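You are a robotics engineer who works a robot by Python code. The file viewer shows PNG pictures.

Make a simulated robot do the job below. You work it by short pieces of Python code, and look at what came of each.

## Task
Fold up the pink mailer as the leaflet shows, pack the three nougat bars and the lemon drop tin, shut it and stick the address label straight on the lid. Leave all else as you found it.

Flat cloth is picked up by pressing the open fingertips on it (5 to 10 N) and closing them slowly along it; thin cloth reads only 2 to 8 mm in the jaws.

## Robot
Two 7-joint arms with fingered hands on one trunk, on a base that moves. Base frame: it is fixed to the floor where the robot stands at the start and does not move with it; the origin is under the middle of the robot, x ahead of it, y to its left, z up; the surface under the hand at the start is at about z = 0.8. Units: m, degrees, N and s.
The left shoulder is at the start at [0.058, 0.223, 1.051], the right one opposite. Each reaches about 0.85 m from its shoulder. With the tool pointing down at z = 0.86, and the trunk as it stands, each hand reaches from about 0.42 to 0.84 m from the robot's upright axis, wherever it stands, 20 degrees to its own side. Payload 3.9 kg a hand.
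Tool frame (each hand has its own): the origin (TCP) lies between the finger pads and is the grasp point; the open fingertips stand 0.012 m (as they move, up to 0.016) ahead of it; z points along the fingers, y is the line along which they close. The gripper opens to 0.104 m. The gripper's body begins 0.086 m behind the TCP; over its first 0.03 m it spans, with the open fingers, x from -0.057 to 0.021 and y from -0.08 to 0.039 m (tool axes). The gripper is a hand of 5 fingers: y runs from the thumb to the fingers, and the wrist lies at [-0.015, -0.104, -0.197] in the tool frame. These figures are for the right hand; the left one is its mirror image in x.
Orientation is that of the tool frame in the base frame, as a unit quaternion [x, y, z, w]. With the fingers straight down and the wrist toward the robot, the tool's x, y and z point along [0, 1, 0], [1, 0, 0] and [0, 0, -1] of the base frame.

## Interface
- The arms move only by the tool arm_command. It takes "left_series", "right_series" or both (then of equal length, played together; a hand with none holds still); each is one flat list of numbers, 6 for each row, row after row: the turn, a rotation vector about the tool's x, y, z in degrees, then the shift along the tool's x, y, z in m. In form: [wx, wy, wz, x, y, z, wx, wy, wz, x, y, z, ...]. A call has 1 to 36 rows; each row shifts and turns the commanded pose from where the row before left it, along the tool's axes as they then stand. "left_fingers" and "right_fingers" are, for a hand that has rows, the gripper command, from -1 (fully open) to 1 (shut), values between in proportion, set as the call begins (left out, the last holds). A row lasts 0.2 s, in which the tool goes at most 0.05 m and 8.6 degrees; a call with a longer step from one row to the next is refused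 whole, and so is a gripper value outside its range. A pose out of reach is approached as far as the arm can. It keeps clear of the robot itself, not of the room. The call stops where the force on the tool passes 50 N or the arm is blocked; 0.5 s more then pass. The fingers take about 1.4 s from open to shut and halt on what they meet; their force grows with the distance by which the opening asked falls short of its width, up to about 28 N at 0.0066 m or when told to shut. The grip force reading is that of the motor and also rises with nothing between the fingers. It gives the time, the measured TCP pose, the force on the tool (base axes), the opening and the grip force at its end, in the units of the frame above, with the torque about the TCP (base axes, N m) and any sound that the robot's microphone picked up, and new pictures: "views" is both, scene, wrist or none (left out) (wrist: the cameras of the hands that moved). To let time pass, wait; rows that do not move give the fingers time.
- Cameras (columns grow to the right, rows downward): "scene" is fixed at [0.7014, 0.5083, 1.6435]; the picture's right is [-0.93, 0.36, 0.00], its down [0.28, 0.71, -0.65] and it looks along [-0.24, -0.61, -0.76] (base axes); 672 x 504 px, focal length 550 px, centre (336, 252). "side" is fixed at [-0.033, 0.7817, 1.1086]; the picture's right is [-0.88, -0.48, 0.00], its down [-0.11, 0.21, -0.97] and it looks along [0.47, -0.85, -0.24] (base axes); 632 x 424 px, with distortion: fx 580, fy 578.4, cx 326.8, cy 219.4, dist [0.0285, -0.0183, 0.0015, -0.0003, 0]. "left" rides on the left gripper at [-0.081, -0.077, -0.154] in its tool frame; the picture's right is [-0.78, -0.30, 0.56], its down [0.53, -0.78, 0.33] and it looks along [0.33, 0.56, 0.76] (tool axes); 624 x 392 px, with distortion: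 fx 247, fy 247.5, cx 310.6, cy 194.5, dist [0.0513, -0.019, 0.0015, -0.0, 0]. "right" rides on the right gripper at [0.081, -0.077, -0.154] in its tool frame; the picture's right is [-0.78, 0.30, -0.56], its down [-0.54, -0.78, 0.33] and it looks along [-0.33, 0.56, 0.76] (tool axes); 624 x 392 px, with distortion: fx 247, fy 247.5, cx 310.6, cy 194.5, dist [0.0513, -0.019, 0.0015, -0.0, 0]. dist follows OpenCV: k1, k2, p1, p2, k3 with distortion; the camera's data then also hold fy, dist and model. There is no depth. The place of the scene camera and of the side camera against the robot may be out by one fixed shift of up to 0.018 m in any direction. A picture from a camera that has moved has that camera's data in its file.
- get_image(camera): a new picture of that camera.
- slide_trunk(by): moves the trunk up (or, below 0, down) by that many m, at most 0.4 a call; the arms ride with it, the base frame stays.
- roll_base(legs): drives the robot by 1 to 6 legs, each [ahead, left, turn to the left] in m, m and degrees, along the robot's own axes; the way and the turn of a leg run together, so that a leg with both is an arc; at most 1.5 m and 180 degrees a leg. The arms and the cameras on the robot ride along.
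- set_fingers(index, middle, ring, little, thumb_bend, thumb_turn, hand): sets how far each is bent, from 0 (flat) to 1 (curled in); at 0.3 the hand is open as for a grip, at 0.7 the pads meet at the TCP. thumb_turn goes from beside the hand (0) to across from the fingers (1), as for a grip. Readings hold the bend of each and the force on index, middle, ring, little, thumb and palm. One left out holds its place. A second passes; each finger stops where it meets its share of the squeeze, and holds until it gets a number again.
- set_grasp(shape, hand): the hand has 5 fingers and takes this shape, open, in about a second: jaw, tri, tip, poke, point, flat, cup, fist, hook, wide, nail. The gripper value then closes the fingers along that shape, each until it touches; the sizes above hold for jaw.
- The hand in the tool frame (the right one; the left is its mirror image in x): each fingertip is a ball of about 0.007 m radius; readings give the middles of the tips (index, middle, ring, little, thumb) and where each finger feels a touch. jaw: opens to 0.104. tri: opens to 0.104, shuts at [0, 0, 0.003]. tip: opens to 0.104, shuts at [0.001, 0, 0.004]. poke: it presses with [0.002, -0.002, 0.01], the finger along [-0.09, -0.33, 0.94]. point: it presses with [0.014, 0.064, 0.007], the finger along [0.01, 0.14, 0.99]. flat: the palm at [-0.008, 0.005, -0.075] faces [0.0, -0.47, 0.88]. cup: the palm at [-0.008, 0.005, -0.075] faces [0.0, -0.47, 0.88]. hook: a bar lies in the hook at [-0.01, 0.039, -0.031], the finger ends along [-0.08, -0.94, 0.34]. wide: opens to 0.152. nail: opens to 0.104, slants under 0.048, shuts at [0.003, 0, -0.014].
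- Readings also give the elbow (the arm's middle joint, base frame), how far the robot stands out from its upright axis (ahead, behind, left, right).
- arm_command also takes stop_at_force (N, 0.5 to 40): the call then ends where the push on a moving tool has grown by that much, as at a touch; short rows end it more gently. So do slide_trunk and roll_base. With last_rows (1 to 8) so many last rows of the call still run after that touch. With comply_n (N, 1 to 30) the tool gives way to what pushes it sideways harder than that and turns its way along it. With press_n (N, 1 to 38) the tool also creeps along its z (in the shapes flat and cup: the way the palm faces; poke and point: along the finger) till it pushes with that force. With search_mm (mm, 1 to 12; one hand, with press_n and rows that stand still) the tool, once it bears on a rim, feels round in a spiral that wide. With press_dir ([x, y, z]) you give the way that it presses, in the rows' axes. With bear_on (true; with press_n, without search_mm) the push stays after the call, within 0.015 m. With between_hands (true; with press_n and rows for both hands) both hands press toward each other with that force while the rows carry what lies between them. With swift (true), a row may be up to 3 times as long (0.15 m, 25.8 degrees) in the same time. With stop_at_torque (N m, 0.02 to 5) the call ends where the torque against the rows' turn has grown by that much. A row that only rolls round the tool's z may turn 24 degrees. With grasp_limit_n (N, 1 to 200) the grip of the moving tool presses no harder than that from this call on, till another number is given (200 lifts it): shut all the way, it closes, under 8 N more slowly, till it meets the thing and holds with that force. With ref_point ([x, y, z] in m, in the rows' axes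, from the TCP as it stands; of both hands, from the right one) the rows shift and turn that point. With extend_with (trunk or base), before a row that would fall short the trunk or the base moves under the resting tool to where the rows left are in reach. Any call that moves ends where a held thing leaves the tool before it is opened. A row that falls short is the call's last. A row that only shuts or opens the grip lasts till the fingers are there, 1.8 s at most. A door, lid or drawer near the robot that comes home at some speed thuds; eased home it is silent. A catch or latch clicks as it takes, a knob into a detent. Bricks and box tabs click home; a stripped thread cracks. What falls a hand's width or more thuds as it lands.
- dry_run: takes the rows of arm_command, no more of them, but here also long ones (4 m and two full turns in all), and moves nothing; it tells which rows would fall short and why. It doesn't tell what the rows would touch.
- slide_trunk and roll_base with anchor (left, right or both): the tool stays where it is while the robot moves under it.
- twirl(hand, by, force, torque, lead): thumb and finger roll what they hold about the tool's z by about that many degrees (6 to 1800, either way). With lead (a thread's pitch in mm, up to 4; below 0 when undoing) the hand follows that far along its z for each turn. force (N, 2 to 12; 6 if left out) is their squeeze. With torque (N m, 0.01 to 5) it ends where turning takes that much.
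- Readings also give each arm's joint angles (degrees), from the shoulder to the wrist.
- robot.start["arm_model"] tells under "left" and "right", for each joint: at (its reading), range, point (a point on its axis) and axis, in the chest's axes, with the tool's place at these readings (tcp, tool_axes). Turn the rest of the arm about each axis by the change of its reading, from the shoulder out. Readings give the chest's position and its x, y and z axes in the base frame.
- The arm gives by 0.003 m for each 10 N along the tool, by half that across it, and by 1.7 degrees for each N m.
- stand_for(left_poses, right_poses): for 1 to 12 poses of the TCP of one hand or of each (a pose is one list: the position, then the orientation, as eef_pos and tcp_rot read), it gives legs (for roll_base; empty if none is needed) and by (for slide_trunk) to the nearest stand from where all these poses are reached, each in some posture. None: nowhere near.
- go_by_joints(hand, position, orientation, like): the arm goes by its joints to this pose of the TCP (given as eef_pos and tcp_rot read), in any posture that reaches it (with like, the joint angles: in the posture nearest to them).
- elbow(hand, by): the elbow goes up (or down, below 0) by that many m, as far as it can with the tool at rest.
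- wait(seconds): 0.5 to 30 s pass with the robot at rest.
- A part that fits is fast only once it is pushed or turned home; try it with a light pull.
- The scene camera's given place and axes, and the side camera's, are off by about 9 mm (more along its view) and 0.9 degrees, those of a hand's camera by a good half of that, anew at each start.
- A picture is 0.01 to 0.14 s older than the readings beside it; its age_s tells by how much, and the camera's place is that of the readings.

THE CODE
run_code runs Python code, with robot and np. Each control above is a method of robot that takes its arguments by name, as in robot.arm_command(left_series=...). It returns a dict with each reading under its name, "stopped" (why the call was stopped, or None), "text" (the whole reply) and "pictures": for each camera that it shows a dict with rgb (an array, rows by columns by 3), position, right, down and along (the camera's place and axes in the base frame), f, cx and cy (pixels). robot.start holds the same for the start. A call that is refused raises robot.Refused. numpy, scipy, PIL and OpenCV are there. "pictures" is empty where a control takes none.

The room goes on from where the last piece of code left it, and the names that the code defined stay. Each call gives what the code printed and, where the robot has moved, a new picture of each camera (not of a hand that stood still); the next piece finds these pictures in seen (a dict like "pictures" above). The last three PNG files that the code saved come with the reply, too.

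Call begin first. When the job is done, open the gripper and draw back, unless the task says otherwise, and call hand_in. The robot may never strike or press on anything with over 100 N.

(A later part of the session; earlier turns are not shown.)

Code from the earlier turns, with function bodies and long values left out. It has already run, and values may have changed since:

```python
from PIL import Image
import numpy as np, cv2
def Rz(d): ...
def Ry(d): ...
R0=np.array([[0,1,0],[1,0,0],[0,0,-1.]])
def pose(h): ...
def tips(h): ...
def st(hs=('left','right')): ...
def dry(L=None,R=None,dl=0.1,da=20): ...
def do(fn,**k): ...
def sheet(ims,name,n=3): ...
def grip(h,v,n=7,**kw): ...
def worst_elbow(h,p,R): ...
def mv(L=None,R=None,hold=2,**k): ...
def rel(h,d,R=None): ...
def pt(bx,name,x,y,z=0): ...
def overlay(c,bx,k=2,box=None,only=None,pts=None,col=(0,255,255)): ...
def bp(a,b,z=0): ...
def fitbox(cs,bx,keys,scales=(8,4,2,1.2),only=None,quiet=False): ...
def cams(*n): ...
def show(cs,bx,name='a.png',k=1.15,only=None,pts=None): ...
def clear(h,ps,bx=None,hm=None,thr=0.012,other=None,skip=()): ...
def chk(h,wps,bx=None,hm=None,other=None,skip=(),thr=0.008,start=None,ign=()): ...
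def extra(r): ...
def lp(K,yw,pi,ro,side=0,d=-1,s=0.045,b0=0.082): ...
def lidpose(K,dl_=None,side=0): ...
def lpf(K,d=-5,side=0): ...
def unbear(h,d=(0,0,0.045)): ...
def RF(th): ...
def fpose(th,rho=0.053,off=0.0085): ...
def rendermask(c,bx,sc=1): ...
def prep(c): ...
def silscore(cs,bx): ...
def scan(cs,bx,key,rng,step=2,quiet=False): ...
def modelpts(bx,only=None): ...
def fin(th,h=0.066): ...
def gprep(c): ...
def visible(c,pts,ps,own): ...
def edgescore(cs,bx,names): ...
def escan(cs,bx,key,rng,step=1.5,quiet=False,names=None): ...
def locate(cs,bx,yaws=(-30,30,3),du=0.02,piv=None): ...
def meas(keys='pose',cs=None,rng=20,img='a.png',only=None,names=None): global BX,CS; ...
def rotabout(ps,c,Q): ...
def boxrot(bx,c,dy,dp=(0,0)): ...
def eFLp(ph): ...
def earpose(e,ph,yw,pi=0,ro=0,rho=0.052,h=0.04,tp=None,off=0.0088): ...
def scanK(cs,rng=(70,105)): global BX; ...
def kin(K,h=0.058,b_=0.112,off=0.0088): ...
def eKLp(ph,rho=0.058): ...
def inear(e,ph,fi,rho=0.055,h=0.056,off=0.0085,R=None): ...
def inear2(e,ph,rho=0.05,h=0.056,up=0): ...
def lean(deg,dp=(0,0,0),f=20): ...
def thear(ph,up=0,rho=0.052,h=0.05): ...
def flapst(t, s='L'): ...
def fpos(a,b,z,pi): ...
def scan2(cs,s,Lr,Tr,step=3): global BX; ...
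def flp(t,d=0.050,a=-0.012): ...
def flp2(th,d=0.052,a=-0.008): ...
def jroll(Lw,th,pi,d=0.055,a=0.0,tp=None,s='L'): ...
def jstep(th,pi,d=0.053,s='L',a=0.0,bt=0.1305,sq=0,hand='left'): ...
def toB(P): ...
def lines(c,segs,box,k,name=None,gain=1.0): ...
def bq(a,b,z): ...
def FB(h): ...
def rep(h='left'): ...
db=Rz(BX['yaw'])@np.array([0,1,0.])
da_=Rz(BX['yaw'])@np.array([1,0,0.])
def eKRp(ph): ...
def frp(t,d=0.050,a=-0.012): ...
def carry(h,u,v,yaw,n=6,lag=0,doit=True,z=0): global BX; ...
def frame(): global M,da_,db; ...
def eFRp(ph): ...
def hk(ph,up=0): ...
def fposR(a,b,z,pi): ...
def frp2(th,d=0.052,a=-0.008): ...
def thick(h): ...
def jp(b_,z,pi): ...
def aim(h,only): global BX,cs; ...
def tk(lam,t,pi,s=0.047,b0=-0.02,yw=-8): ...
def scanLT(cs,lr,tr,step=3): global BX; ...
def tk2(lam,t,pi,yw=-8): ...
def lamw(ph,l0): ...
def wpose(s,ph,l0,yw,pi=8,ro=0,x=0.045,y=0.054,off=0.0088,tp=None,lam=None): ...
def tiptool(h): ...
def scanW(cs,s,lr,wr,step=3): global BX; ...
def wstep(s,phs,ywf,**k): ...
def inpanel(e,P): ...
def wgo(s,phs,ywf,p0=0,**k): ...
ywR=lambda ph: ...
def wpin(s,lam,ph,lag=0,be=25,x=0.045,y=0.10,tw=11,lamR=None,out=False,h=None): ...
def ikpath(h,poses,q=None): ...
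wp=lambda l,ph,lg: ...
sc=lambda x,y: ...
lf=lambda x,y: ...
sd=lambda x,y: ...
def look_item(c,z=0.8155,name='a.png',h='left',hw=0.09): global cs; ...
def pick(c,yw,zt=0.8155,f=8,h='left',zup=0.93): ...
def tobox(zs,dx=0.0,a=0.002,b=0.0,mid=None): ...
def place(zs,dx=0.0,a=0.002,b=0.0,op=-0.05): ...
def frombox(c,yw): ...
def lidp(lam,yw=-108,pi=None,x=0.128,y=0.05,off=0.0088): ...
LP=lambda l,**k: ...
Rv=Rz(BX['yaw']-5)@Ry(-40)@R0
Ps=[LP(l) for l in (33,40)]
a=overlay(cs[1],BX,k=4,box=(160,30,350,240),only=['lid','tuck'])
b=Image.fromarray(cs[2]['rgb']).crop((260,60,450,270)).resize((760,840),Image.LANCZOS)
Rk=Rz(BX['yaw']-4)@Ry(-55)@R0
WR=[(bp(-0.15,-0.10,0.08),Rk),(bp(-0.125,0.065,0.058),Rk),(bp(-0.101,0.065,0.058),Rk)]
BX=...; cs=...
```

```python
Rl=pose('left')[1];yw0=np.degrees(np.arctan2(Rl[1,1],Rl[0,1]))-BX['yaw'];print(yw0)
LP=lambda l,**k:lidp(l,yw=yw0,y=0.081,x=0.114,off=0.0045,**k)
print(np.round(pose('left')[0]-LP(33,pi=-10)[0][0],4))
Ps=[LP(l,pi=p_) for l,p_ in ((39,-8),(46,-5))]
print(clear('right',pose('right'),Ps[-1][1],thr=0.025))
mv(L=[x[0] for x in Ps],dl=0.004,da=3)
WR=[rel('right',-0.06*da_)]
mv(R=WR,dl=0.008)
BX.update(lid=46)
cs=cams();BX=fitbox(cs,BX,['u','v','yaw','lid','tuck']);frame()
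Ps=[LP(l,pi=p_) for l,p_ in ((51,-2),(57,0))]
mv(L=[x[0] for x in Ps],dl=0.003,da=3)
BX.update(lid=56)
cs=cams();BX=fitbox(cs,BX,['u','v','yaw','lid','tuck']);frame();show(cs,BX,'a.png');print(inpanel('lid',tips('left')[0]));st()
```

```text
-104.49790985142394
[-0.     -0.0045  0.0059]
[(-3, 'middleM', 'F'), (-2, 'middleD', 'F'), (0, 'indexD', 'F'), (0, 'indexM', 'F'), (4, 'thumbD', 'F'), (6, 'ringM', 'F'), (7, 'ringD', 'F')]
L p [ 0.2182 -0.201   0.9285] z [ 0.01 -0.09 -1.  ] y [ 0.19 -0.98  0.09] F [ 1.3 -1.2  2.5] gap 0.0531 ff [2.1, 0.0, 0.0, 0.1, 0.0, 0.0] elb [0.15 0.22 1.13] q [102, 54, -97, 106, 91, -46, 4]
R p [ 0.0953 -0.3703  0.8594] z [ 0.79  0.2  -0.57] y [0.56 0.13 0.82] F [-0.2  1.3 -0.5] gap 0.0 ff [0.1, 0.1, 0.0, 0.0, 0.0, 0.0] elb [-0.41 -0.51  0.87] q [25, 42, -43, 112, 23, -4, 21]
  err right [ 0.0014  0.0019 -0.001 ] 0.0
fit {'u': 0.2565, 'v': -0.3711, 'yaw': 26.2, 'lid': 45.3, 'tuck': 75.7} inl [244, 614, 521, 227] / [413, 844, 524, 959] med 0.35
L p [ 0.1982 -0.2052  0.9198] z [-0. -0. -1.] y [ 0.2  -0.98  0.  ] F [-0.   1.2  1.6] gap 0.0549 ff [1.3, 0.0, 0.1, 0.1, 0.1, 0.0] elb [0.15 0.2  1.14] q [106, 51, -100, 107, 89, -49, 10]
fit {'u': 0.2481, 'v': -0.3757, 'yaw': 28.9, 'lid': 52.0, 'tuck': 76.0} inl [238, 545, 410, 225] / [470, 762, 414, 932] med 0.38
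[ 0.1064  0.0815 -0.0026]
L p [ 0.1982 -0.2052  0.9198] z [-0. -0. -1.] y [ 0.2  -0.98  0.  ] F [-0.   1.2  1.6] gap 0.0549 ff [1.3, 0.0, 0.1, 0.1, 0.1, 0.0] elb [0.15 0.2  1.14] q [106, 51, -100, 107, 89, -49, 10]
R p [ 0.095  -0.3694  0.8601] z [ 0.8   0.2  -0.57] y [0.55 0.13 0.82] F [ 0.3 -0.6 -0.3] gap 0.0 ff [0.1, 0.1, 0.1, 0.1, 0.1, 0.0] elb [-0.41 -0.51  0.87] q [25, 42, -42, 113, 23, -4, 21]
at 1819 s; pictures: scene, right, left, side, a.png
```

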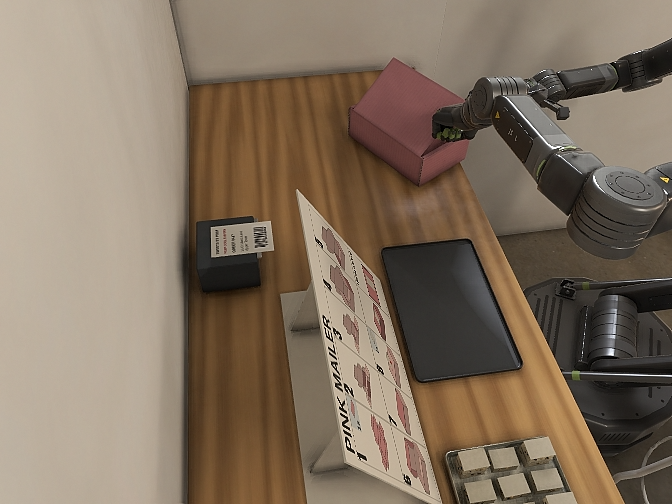

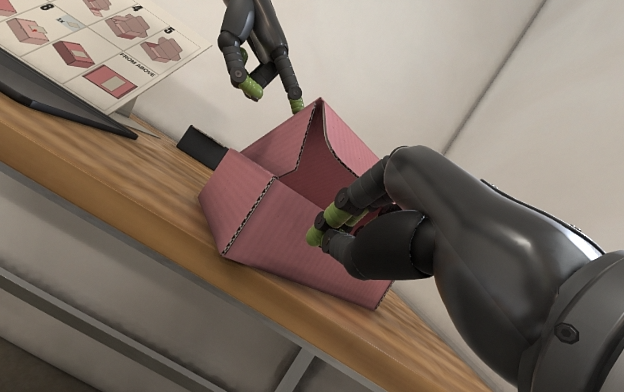

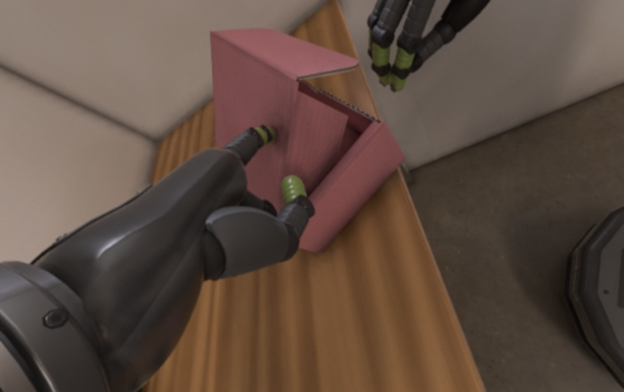

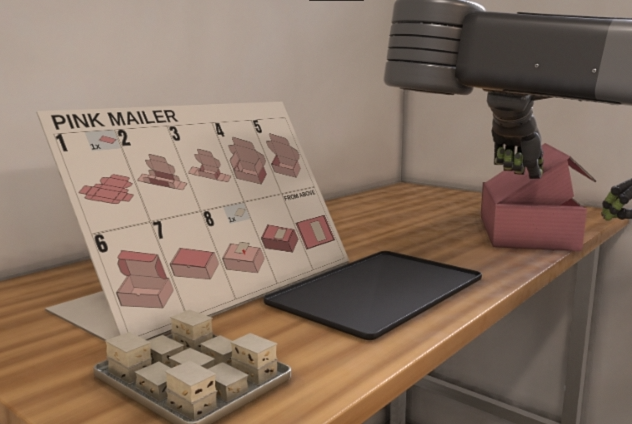

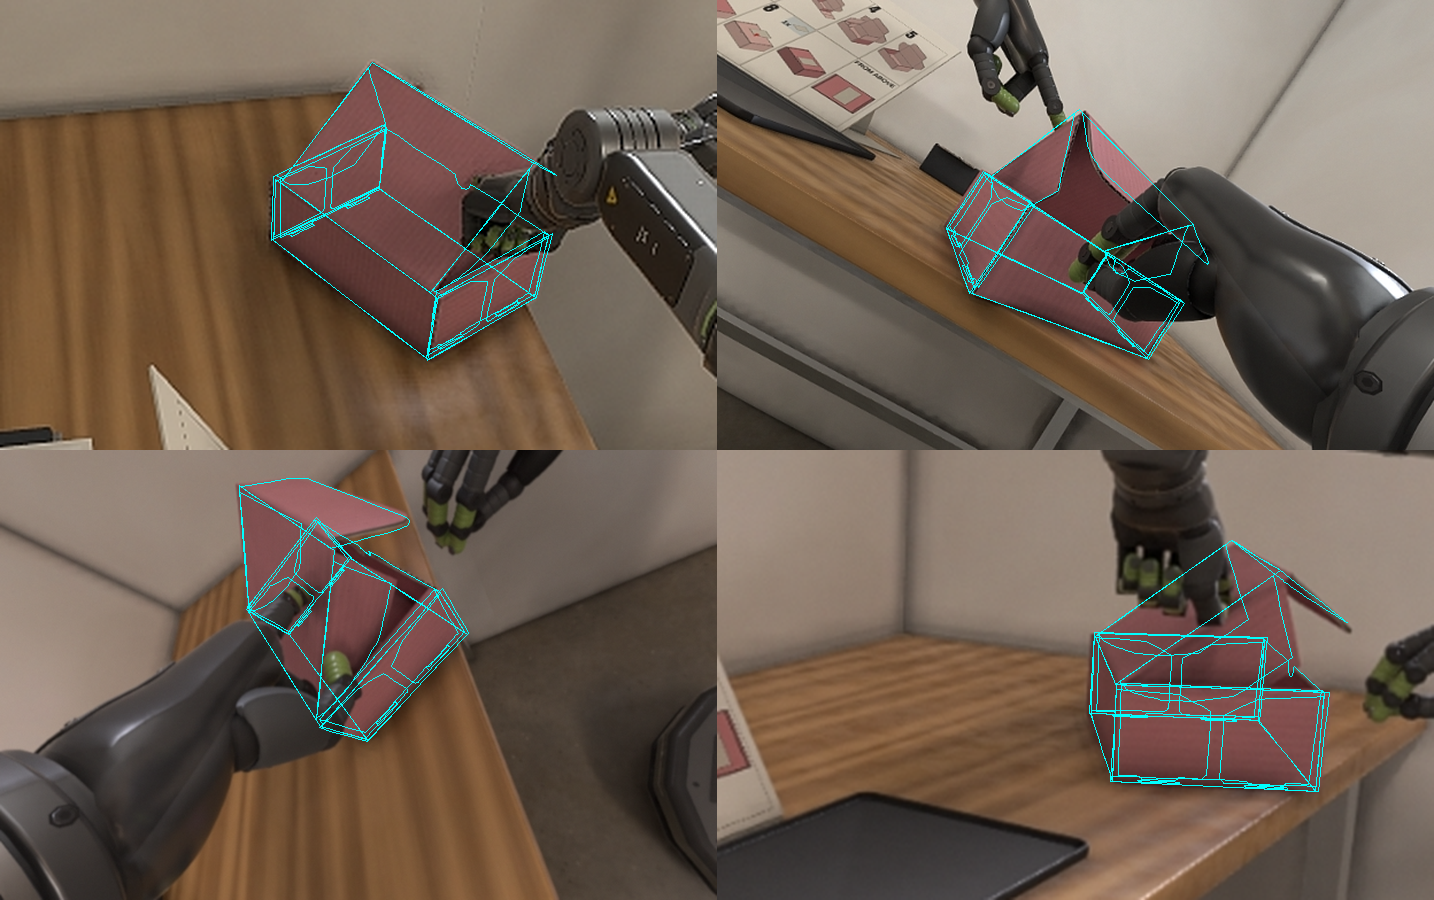

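```python
do('wait',seconds=5)
p,R=pose('left');n_=pt(BX,'lid',0.1,0,-1)-pt(BX,'lid',0.1,0,0)
WL=[(p+0.03*n_+0.004*da_,R),(p+0.055*n_+0.02*da_,R),(p+0.07*n_+0.05*da_+0.04*db,R)]
mv(L=WL,dl=0.005,da=3)
BX.update(lid=33)
cs=cams();scanLT(cs,(20,50),(68,86));BX=fitbox(cs,BX,['u','v','yaw','lid','tuck']);frame()
Rk=Rz(BX['yaw']-8)@Ry(-55)@R0
w0=(bp(-0.112,0.105,0.052),Rk);d=Rz(BX['yaw']-12)@np.array([1.,0,0])
w1=(w0[0]+0.066*d,Rz(-10)@Rk)
print(worst_elbow('right',*w0),clear('right',w1,None,other=pose('left')))
if chk('right',[w0],BX,other=pose('left'),thr=0.004):
    mv(R=[w0],dl=0.01,da=3,quiet=True);mv(R=[w1],dl=0.003,da=2,stop_at_force=6)
    mv(R=[rel('right',-0.04*d)],dl=0.008,quiet=True)
    BX.update(u=BX['u']+0.024,v=BX['v']+0.012,yaw=BX['yaw']-13)
    cs=cams();BX=locate(cs,BX,yaws=(-9,10,2));BX=fitbox(cs,BX,['u','v','yaw','lid','tuck']);frame();show(cs,BX,'a.png')
```

```text
L p [ 0.2614 -0.1251  0.9739] z [-0.  0. -1.] y [ 0.19 -0.98 -0.  ] F [-0.5 -0.2 -0.4] gap 0.0505 ff [0.0, 0.0, 0.1, 0.0, 0.0, 0.0] elb [0.13 0.25 1.14] q [108, 61, -94, 99, 104, -59, -11]
  err left [-0.0011 -0.0001  0.0018] 0.2
lid,tuck [52.4 40.  77. ]
fit {'u': 0.2454, 'v': -0.3757, 'yaw': 30.3, 'lid': 40.1, 'tuck': 77.9} inl [241, 632, 369, 258] / [417, 863, 369, 987] med 0.29
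(np.float64(-0.589), np.float64(0.396)) []
chk right ok
R p [ 0.1576 -0.3206  0.8544] z [ 0.8   0.17 -0.57] y [0.56 0.12 0.82] F [-0.7  0.5 -0.4] gap 0.0 ff [0.0, 1.0, 0.0, 0.0, 0.1, 0.0] elb [-0.34 -0.46  0.83] q [28, 26, -43, 106, 16, -12, 18]
fit {'u': 0.2716, 'v': -0.3664, 'yaw': 21.1} inl [243, 520, 472, 286] / [417, 744, 472, 969] med 0.3
fit {'u': 0.2721, 'v': -0.3659, 'yaw': 21.2, 'lid': 40.3, 'tuck': 75.6} inl [243, 520, 472, 286] / [417, 744, 472, 969] med 0.28
at 1848 s; pictures: scene, right, left, side, a.png
```

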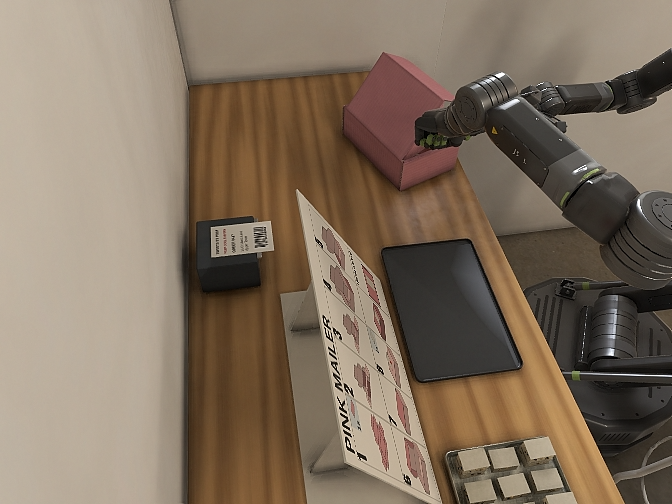

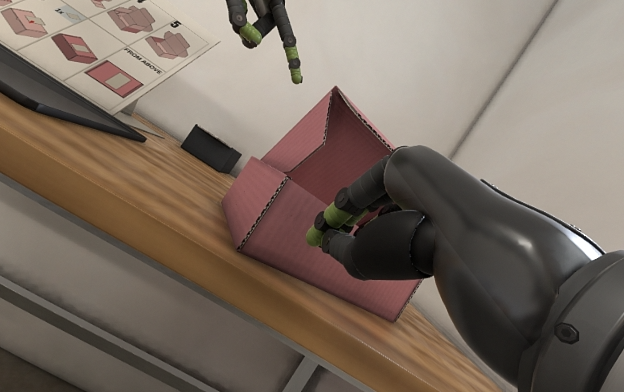

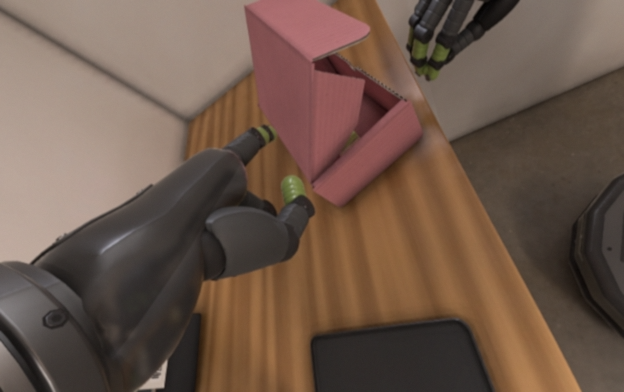

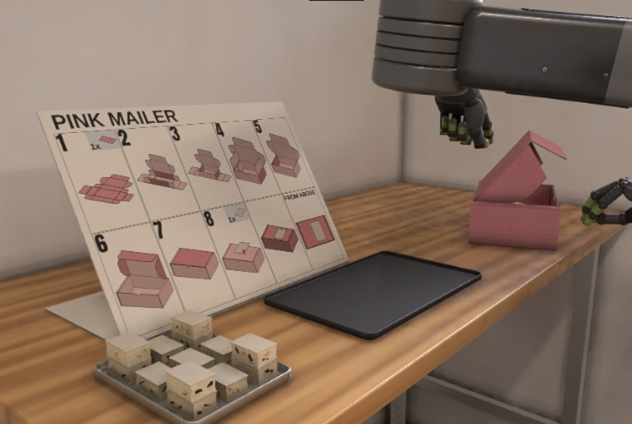

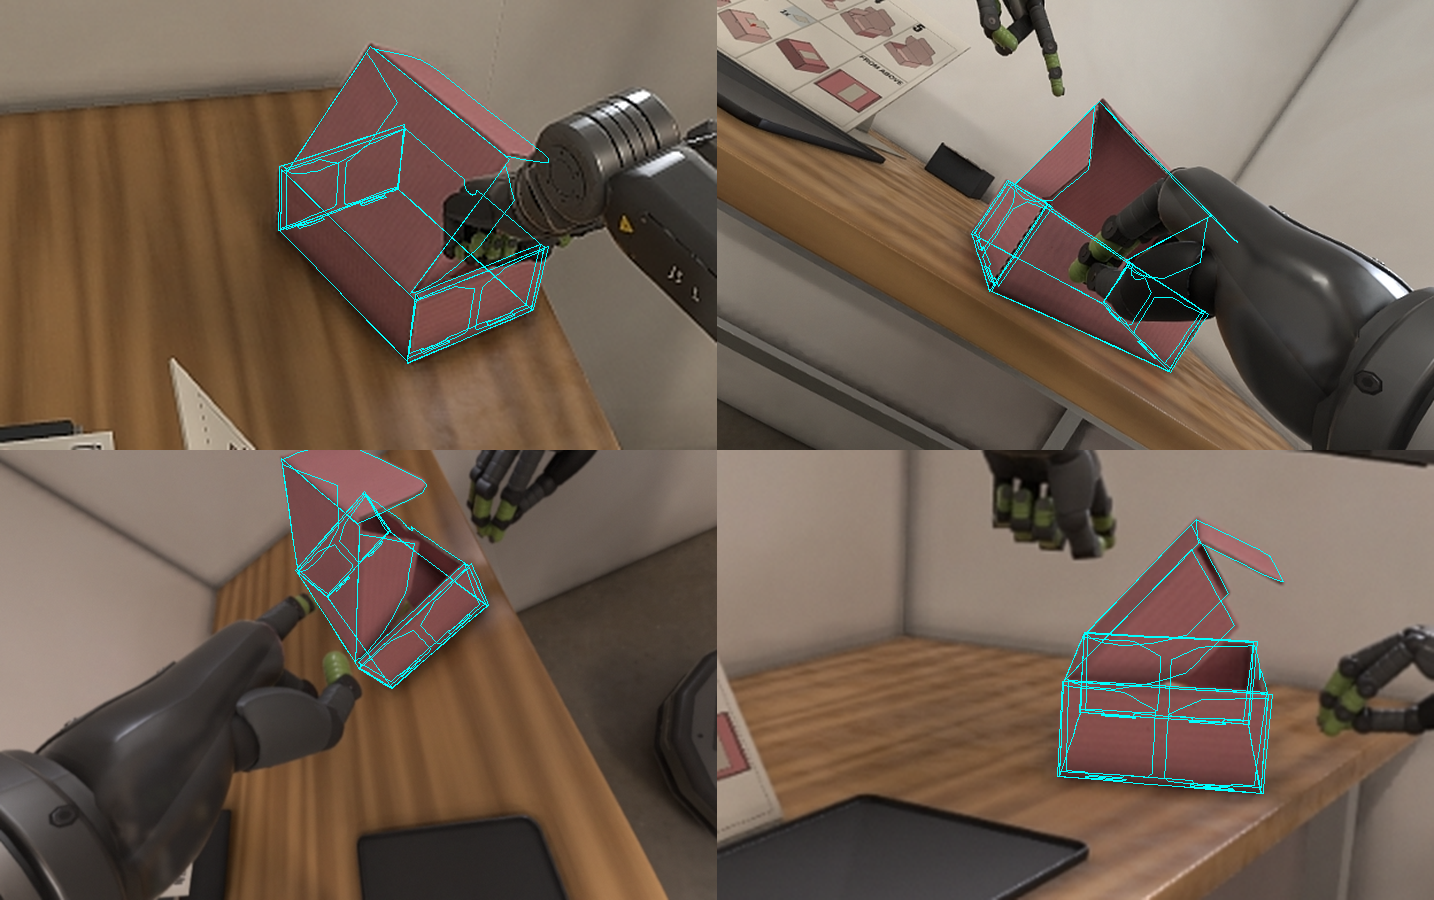

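```python
do('set_grasp',shape='jaw',hand='left');grip('left',1,n=8,grasp_limit_n=200)
print(np.round(tiptool('left'),4))
Rbk=Rz(BX['yaw'])@Ry(14)@Rz(-85)@R0
WL=[(bp(0.125,0.14,0.17),Rbk),(bp(0.112,0.01,0.12),Rbk),(bp(0.108,0.0,0.048),Rbk)]
ok=chk('left',WL,BX,other=pose('right'),thr=0.006);r=dry(L=WL);print(ikpath('left',WL))
for a in (0.092,0.095,0.098):print(a,clear('left',(bp(a,0,0.048),Rbk),BX,thr=0.008))
grip('right',0.12,n=5);TT=tiptool('right');print(np.round(TT,4))
def cl(lam,t,s=0.042,b0=0.0,hov=0.0015,off=0.009,tt=None):
    tt=TT if tt is None else tt
    b_=dict(BX,lid=lam+90-BX['K'],tuck=t);T=pt(b_,'tuck',s,b0,-off)
    o=pt(b_,'lid',0.1,0,0);n=o-pt(b_,'lid',0.1,0,1)
    best=None
    for pi in np.arange(20,-80,-0.5):
        R=Rz(BX['yaw'])@Ry(pi)@R0;p=T-R@tt[4]
        e=min((p+R@tt[i]-o)@n for i in (0,1))-0.0085-hov
        if e>=0: return (p,R),b_,pi
PATH=[(40,76),(47,84),(53,94),(57,102),(60,107),(66,107),(72,105)]
Ps=[cl(*x) for x in PATH];print([x[2] for x in Ps])
pre=(Ps[0][0][0]+[0,0,0.02],Ps[0][0][1])
WR=[(bp(-0.17,0.0,0.15),Rz(BX['yaw'])@Ry(-35)@R0),(bp(-0.12,0.0,0.215),Rz(BX['yaw'])@Ry(-15)@R0),pre]
chk('right',WR,BX,other=WL[-1]);chk('right',[x[0] for x in Ps],[x[1] for x in Ps],other=WL[-1],start=pre,ign=('thumbD','indexD','middleD','ringD'))
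dry(R=WR+[x[0] for x in Ps]);print(ikpath('right',WR+[x[0] for x in Ps]))
```

```text
[[-0.0061  0.0042  0.0036]
 [ 0.0118  0.0009  0.0028]
 [ 0.0265  0.004  -0.0002]
 [ 0.0431  0.0062 -0.0122]
 [ 0.0005  0.      0.0002]]
chk left ok
every row is in reach
left fingertips at the last pose, as now bent (base frame): [[0.303, -0.394, 0.847], [0.318, -0.387, 0.844], [0.335, -0.385, 0.843], [0.353, -0.382, 0.851], [0.309, -0.388, 0.849]]
[([104, 44, -92, 69, 112, -61, -7], np.float64(0.0)), ([97, 14, -89, 25, 116, -63, -23], np.float64(0.0)), ([90, 4, -87, 7, 118, -61, -35], np.float64(0.0))]
0.092 [(-1, 'indexD', 'K'), (2, 'indexM', 'K'), (5, 'thumbD', 'K'), (5, 'thumbP', 'K'), (7, 'thumbP', 'lid'), (8, 'indexP', 'K'), (8, 'indexP', 'lid')]
0.095 [(2, 'indexD', 'K'), (5, 'indexM', 'K'), (8, 'thumbP', 'K')]
0.098 [(5, 'indexD', 'K')]
[[ 0.0062  0.03    0.0045]
 [-0.0107  0.0305  0.0045]
 [-0.0273  0.0295  0.0008]
 [-0.0426  0.0315 -0.0123]
 [ 0.0002 -0.0311  0.0038]]
[np.float64(-3.5), np.float64(-14.0), np.float64(-23.0), np.float64(-28.0), np.float64(-30.5), np.float64(-36.5), np.float64(-43.0)]
 wp 2 ik 0.0 elb -0.496 [(7, 'indexD', 'lid'), (7, 'indexD', 'tuck'), (7, 'middleD', 'lid'), (7, 'middleD', 'tuck')]
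chk right see above
chk right ok
every row is in reach
right fingertips at the last pose, as now bent (base frame): [[0.17, -0.409, 0.927], [0.173, -0.426, 0.927], [0.175, -0.443, 0.93], [0.17, -0.458, 0.941], [0.127, -0.423, 0.886]]
[([49, 43, -35, 108, 75, -44, -12], np.float64(0.0)), ([76, 29, -45, 92, 72, -72, -1], np.float64(0.0)), ([88, 9, -53, 62, 70, -77, -8], np.float64(0.0)), ([86, 10, -53, 63, 69, -75, -8], np.float64(0.0)), ([77, 17, -50, 76, 67, -66, -6], np.float64(0.0)), ([69, 21, -47, 83, 66, -56, -8], np.float64(0.0)), ([65, 23, -46, 86, 65, -50, -10], np.float64(0.0)), ([62, 23, -45, 86, 66, -46, -11], np.float64(0.0)), ([57, 25, -44, 88, 68, -39, -16], np.float64(0.0)), ([51, 25, -42, 89, 74, -31, -25], np.float64(0.0))]
at 1860 s; pictures: scene, right, left, side
```

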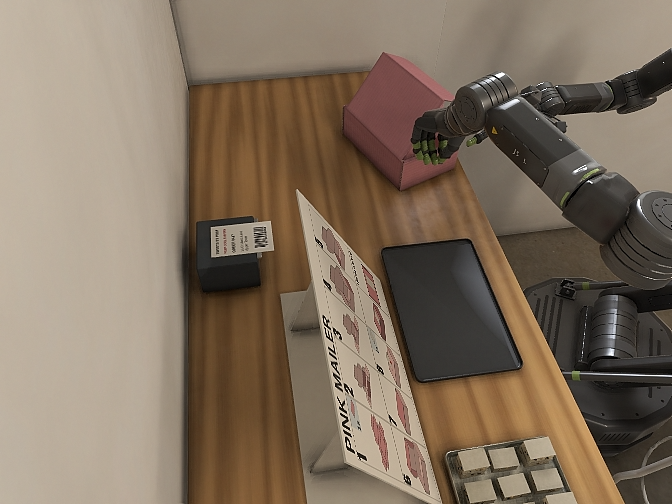

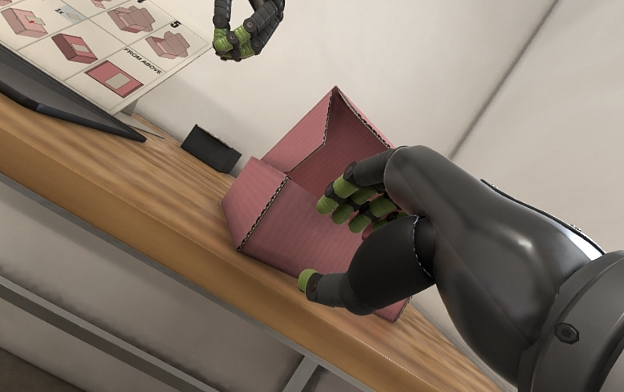

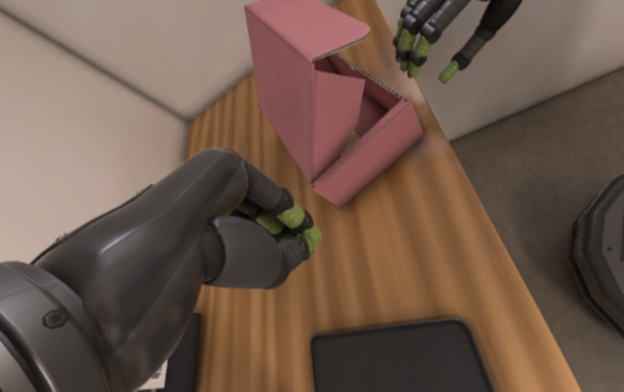

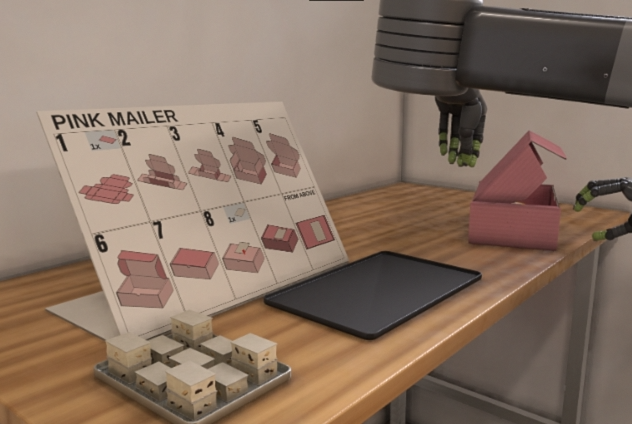

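```python
B0=0.03
Rbk=Rz(BX['yaw'])@Ry(12)@Rz(-83)@R0
WL=[(bp(0.125,0.14,0.17),Rbk),(bp(0.112,B0+0.01,0.12),Rbk),(bp(0.106,B0,0.052),Rbk)]
ok=chk('left',WL,BX,other=pose('right'),thr=0.006);r=dry(L=WL);print(ikpath('left',WL))
if ok and 'fall short' not in r['text']:
    mv(L=WL,dl=0.012,da=4)
    Ps=[cl(*x,b0=B0) for x in PATH];pre=(Ps[0][0][0]+[0,0,0.02],Ps[0][0][1])
    WR=[(bp(-0.17,B0,0.15),Rz(BX['yaw'])@Ry(-35)@R0),(bp(-0.11,B0,0.23),Rz(BX['yaw'])@Ry(-15)@R0),(pre[0]+[0,0,0.015],pre[1]),pre]
    if chk('right',WR,BX,other=pose('left')): mv(R=WR,dl=0.012,da=4)
    cs=cams();BX=fitbox(cs,BX,['u','v','yaw','lid','tuck']);frame()
    mv(L=[(bp(0.0935,B0,0.052),Rbk)],dl=0.003)
    cs=cams();BX=fitbox(cs,BX,['u','v','yaw','lid','tuck']);frame();show(cs,BX,'a.png');print(toB(tips('left')),inpanel('tuck',tips('right')[4]),inpanel('lid',tips('right')[0]));st()
```

```text
chk left ok
every row is in reach
left fingertips at the last pose, as now bent (base frame): [[0.296, -0.365, 0.85], [0.311, -0.357, 0.848], [0.327, -0.355, 0.848], [0.345, -0.352, 0.856], [0.302, -0.359, 0.853]]
[([105, 45, -94, 71, 109, -60, -3], np.float64(0.0)), ([98, 25, -93, 47, 110, -57, -10], np.float64(0.0)), ([92, 22, -93, 43, 110, -51, -14], np.float64(0.0))]
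L p [ 0.3612 -0.2985  0.8531] z [-0.19 -0.08 -0.98] y [ 0.47 -0.88 -0.02] F [ 0.4 -0.2  0.6] gap 0.0 ff [0.1, 0.0, 0.1, 0.1, 0.0, 0.1] elb [0.16 0.04 1.08] q [91, 23, -93, 43, 111, -51, -14]
chk right ok
R p [ 0.2337 -0.3476  1.0113] z [ 0.06  0.02 -1.  ] y [0.93 0.36 0.06] F [-0.3 -0.3 -0.7] gap 0.0451 ff [0.1, 0.0, 0.0, 0.0, 0.0, 0.0] elb [-0.15 -0.5   1.11] q [95, 14, -70, 69, 81, -68, 2]
fit {'u': 0.2712, 'v': -0.3647, 'yaw': 21.5, 'lid': 41.1, 'tuck': 73.1} inl [248, 818, 390, 283] / [496, 857, 750, 955] med 0.39
L p [ 0.3481 -0.3022  0.8538] z [-0.19 -0.08 -0.98] y [ 0.47 -0.88 -0.02] F [-0.   0.6  0.5] gap 0.0 ff [0.0, 0.0, 0.0, 0.0, 0.0, 0.0] elb [0.16 0.05 1.09] q [92, 25, -95, 50, 108, -49, -9]
fit {'u': 0.2718, 'v': -0.3647, 'yaw': 21.5, 'lid': 41.1, 'tuck': 72.4} inl [235, 819, 344, 277] / [426, 855, 667, 939] med 0.42
[[0.08770698 0.02528846 0.04994277]
 [0.10489772 0.0306176  0.04711105]
 [0.12015355 0.02922685 0.04695124]
 [0.13901839 0.02896554 0.05522467]
 [0.09435309 0.03022317 0.05200137]] [ 0.0353  0.0307 -0.0261] [ 0.1481  0.0364 -0.023 ]
L p [ 0.3481 -0.3022  0.8538] z [-0.19 -0.08 -0.98] y [ 0.47 -0.88 -0.02] F [-0.   0.6  0.5] gap 0.0 ff [0.0, 0.0, 0.0, 0.0, 0.0, 0.0] elb [0.16 0.05 1.09] q [92, 25, -95, 50, 108, -49, -9]
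R p [ 0.2335 -0.3472  1.0112] z [ 0.06  0.02 -1.  ] y [0.93 0.36 0.06] F [ 0.1  0.1 -0.4] gap 0.0451 ff [0.1, 0.1, 0.0, 0.0, 0.1, 0.0] elb [-0.15 -0.5   1.11] q [95, 14, -70, 69, 81, -68, 2]
at 1874 s; pictures: scene, right, left, side, a.png
```

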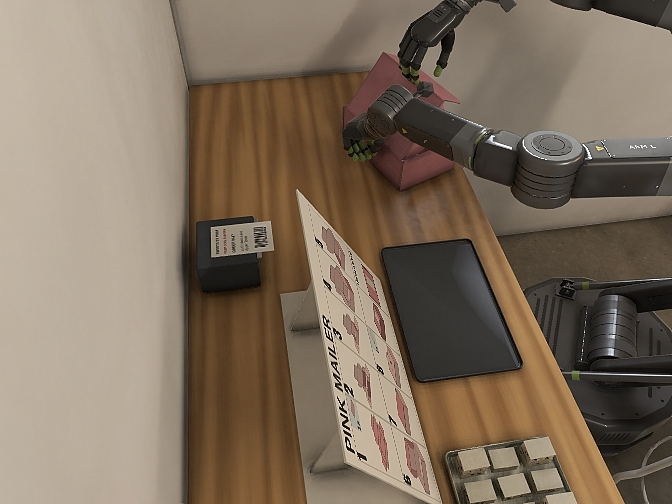

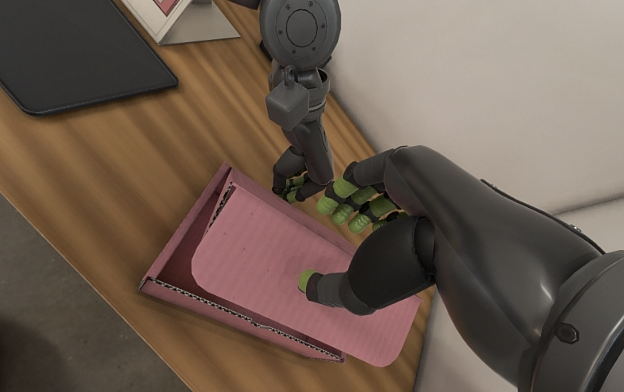

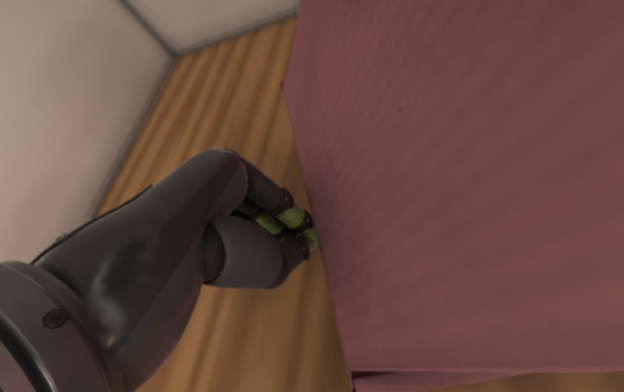

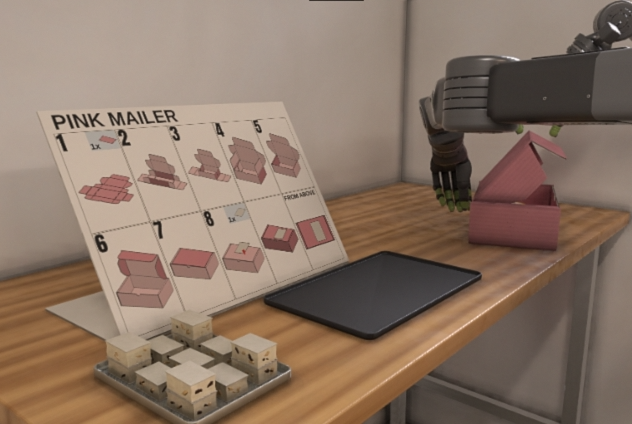

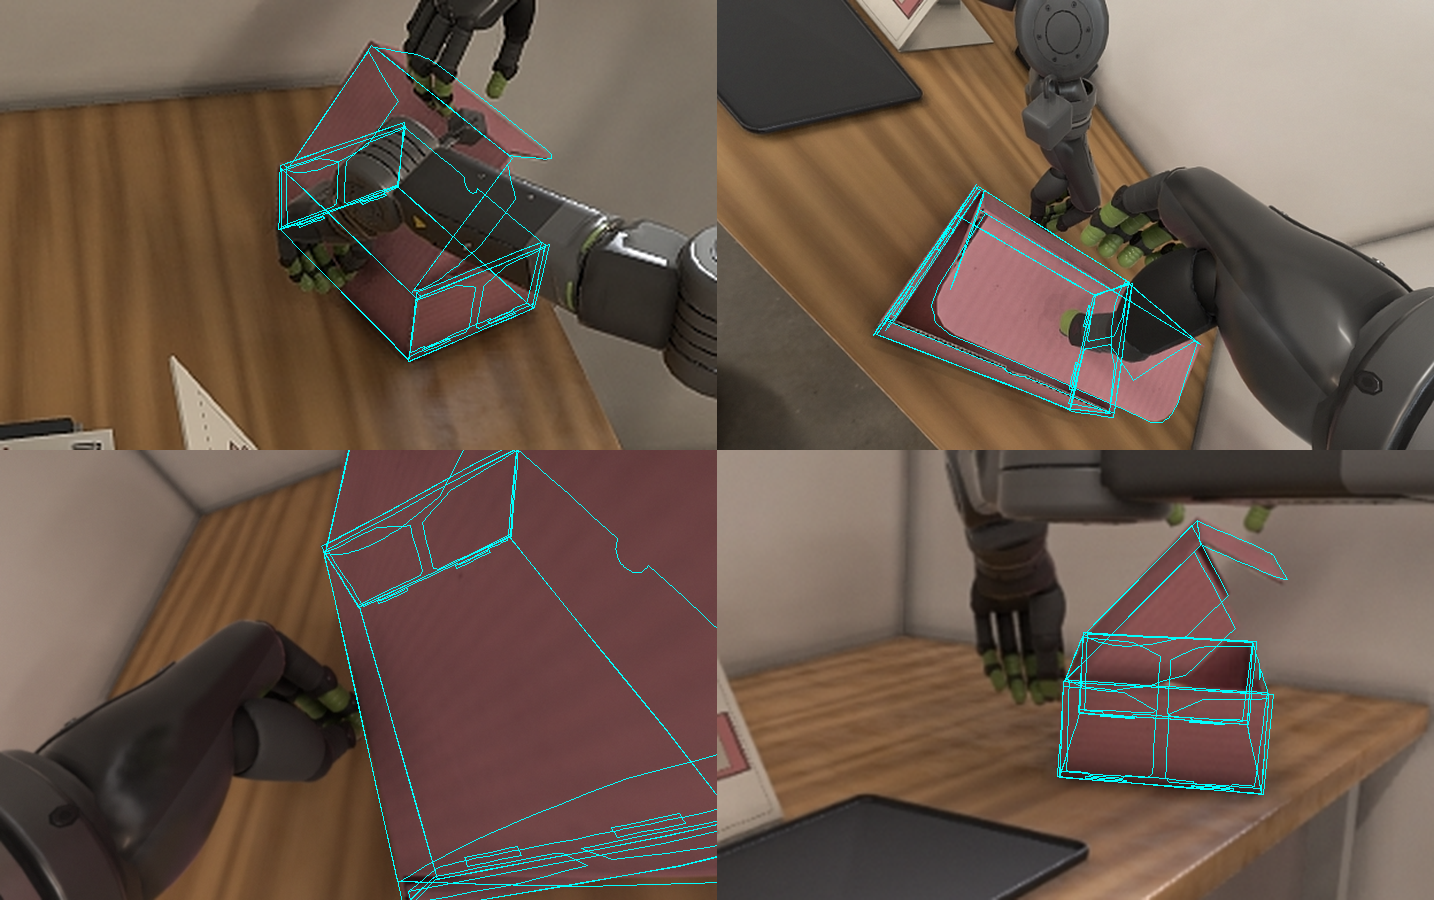

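```python
def tipinfo():
    t=pt(BX,'tuck',0.072,0,0);print('tuck tip a,z',np.round(toB(t)[0][[0,2]],4),'lid',round(BX['lid']+BX['K']-90,1),'tuck',round(BX['tuck'],1),'thumb',inpanel('tuck',tips('right')[4]),'idx',inpanel('lid',tips('right')[0]))
def cgo(path,guess=None,**k):
    global BX,cs
    Ps=[cl(*x,b0=B0,s=0.044,**k) for x in path]
    mv(R=[x[0] for x in Ps],dl=0.003,da=2,stop_at_force=12)
    l,t=guess or path[-1];BX.update(lid=l+90-BX['K'],tuck=t)
    cs=cams();BX=fitbox(cs,BX,['u','v','yaw'],only=['base','F','L','R','K']);scanLT(cs,(l-8,l+8),(t-16,t+8),2);BX=fitbox(cs,BX,['u','v','yaw','lid','tuck']);frame();show(cs,BX,'a.png');tipinfo();st()
cgo([(41,74),(46,84),(51,93),(54,101)])
```

```text
R p [ 0.2206 -0.3541  0.9507] z [ 0.45  0.18 -0.88] y [0.82 0.32 0.48] F [-0.9 -0.1  1.4] gap 0.0463 ff [0.0, 0.0, 0.0, 0.0, 2.1, 0.1] elb [-0.22 -0.55  1.01] q [76, 30, -67, 91, 66, -37, 7]
fit {'u': 0.2721, 'v': -0.3659, 'yaw': 21.3} inl [149, 715, 364, 133] / [384, 1232, 789, 855] med 0.43
lid,tuck [54.6 54.  93. ]
fit {'u': 0.2715, 'v': -0.3647, 'yaw': 21.2, 'lid': 54.5, 'tuck': 93.3} inl [183, 940, 422, 180] / [384, 1232, 789, 855] med 0.41
tuck tip a,z [-0.0808  0.1076] lid 53.5 tuck 93.3 thumb [ 0.0461  0.0284 -0.0029] idx [ 0.1237  0.0345 -0.009 ]
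L p [ 0.3478 -0.3028  0.8538] z [-0.19 -0.08 -0.98] y [ 0.47 -0.88 -0.02] F [0.3 0.5 0.2] gap 0.0 ff [0.0, 0.0, 0.0, 0.0, 0.0, 0.0] elb [0.16 0.05 1.08] q [92, 24, -94, 49, 108, -49, -10]
R p [ 0.2206 -0.3541  0.9507] z [ 0.45  0.18 -0.88] y [0.82 0.32 0.48] F [-0.9 -0.1  1.4] gap 0.0463 ff [0.0, 0.0, 0.0, 0.0, 2.1, 0.1] elb [-0.22 -0.55  1.01] q [76, 30, -67, 91, 66, -37, 7]
at 1880 s; pictures: scene, right, side, a.png
```

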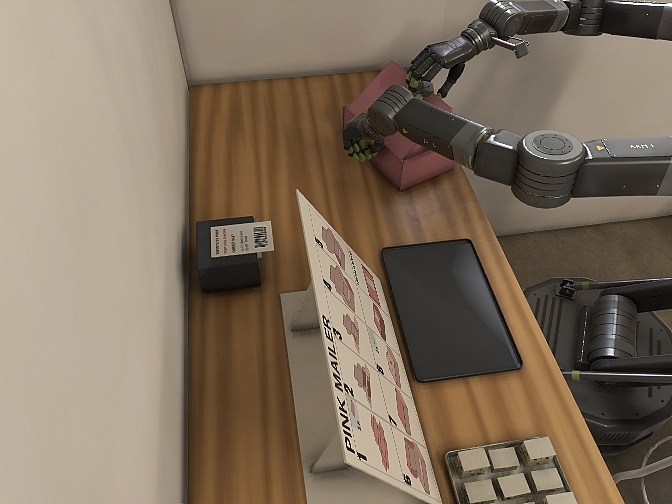

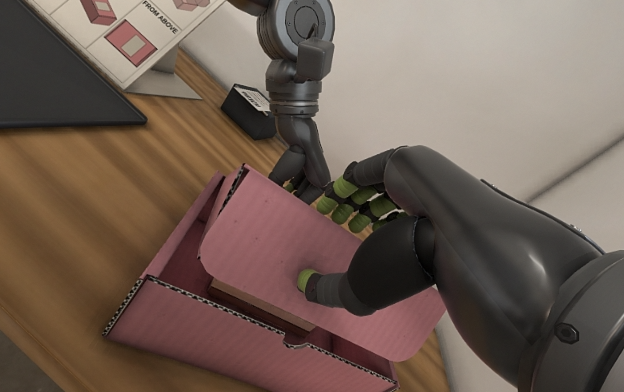

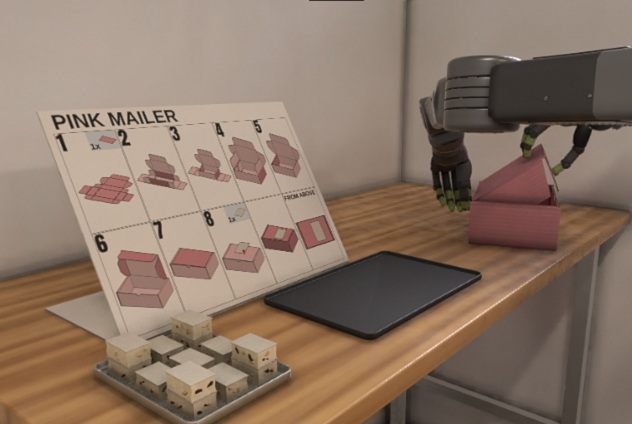

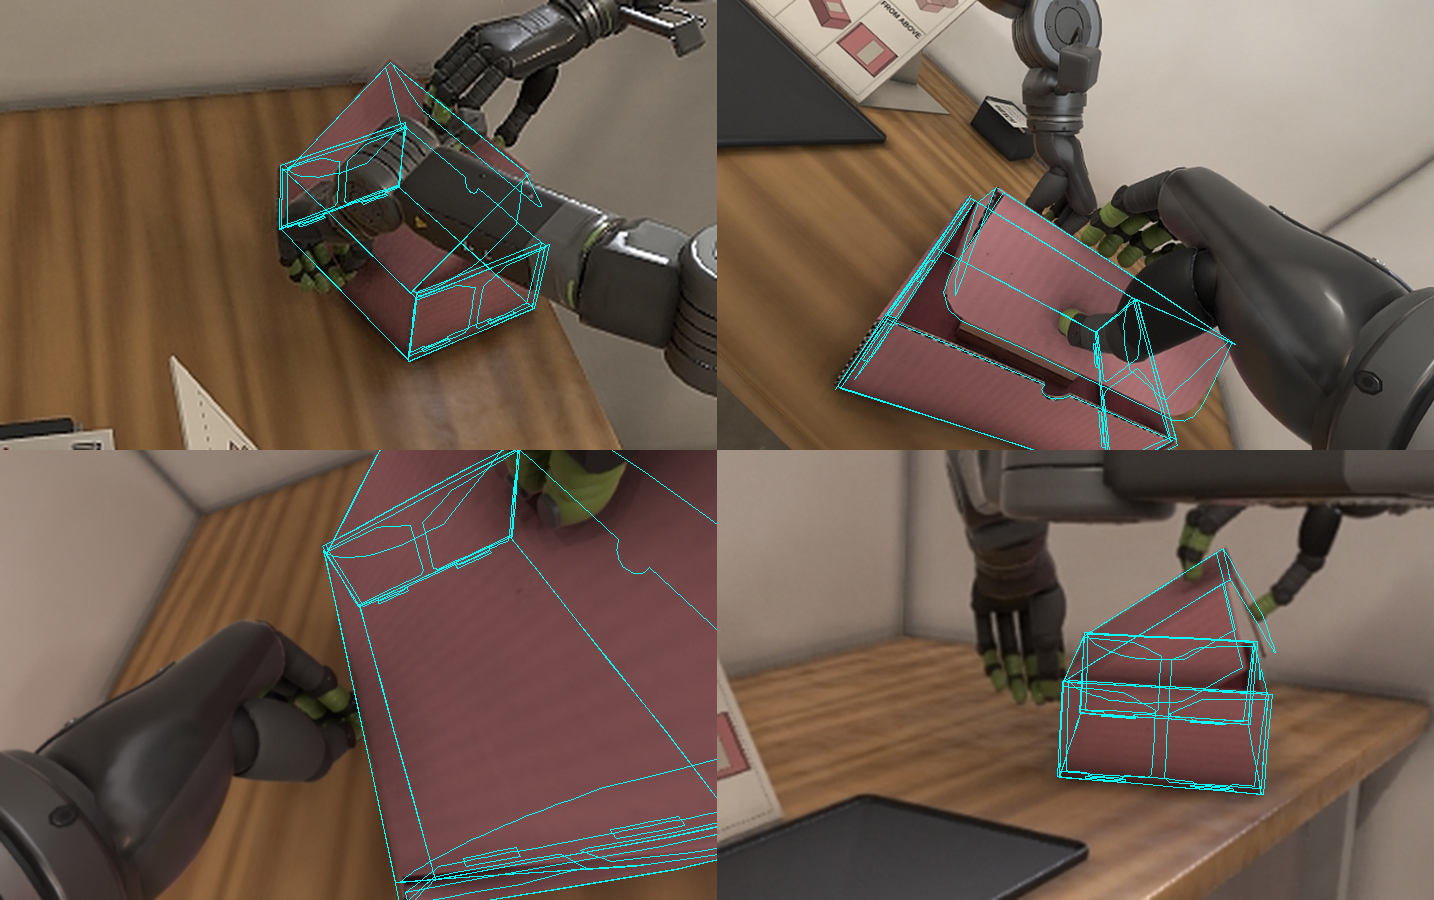

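```python
def sidez(ts,name='a.png',box=(515,135,585,225)):
    ims=[Image.fromarray(cs[3]['rgb']).crop(box).resize(((box[2]-box[0])*7,(box[3]-box[1])*7),Image.BICUBIC)]
    for t in ts: ims.append(overlay(cs[3],dict(BX,tuck=t),k=7,box=box,only=['tuck','F']))
    sheet(ims,name,3)
sidez([93,100])
```

```text
at 1880 s; pictures: a.png
```

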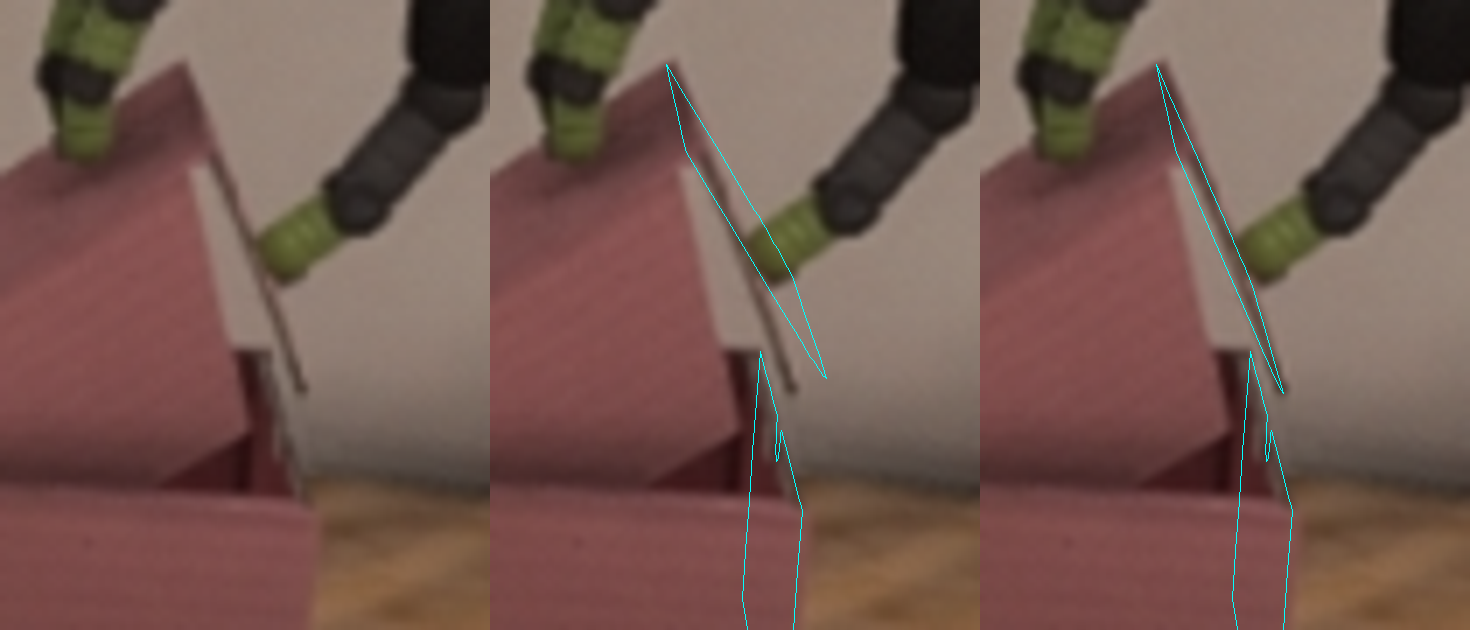

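```python
def cgo(path,ts=None,**k):
    global BX,cs
    Ps=[cl(*x,b0=B0,s=0.044,**k) for x in path]
    mv(R=[x[0] for x in Ps],dl=0.002,da=2,stop_at_force=6)
    l,t=path[-1];BX.update(lid=l+90-BX['K'],tuck=t)
    cs=cams();BX=fitbox(cs,BX,['u','v','yaw','lid']);frame();sidez([t-3,t]);tipinfo();st()
cgo([(57,106),(61,107.5)])
```

```text
R p [ 0.2189 -0.3556  0.9328] z [ 0.54  0.21 -0.81] y [0.76 0.29 0.58] F [-1.2 -1.8  2.3] gap 0.0459 ff [0.0, 0.1, 0.0, 0.0, 2.2, 0.0] elb [-0.25 -0.55  0.99] q [69, 32, -65, 94, 62, -28, 6]
  err right [ 0.0014 -0.002   0.    ] 0.3
fit {'u': 0.275, 'v': -0.3632, 'yaw': 20.8, 'lid': 63.2} inl [171, 903, 468, 175] / [371, 1235, 1024, 851] med 0.49
tuck tip a,z [-0.0662  0.078 ] lid 62.2 tuck 107.5 thumb [ 0.0416  0.0271 -0.0122] idx [ 0.1208  0.0334 -0.011 ]
L p [ 0.348  -0.3028  0.8538] z [-0.19 -0.08 -0.98] y [ 0.47 -0.88 -0.02] F [ 1.5  0.1 -0.2] gap 0.0 ff [0.1, 0.0, 0.1, 0.0, 0.0, 0.0] elb [0.16 0.05 1.08] q [92, 24, -94, 49, 108, -49, -9]
R p [ 0.2189 -0.3556  0.9328] z [ 0.54  0.21 -0.81] y [0.76 0.29 0.58] F [-1.2 -1.8  2.3] gap 0.0459 ff [0.0, 0.1, 0.0, 0.0, 2.2, 0.0] elb [-0.25 -0.55  0.99] q [69, 32, -65, 94, 62, -28, 6]
at 1882 s; pictures: scene, right, side, a.png
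```

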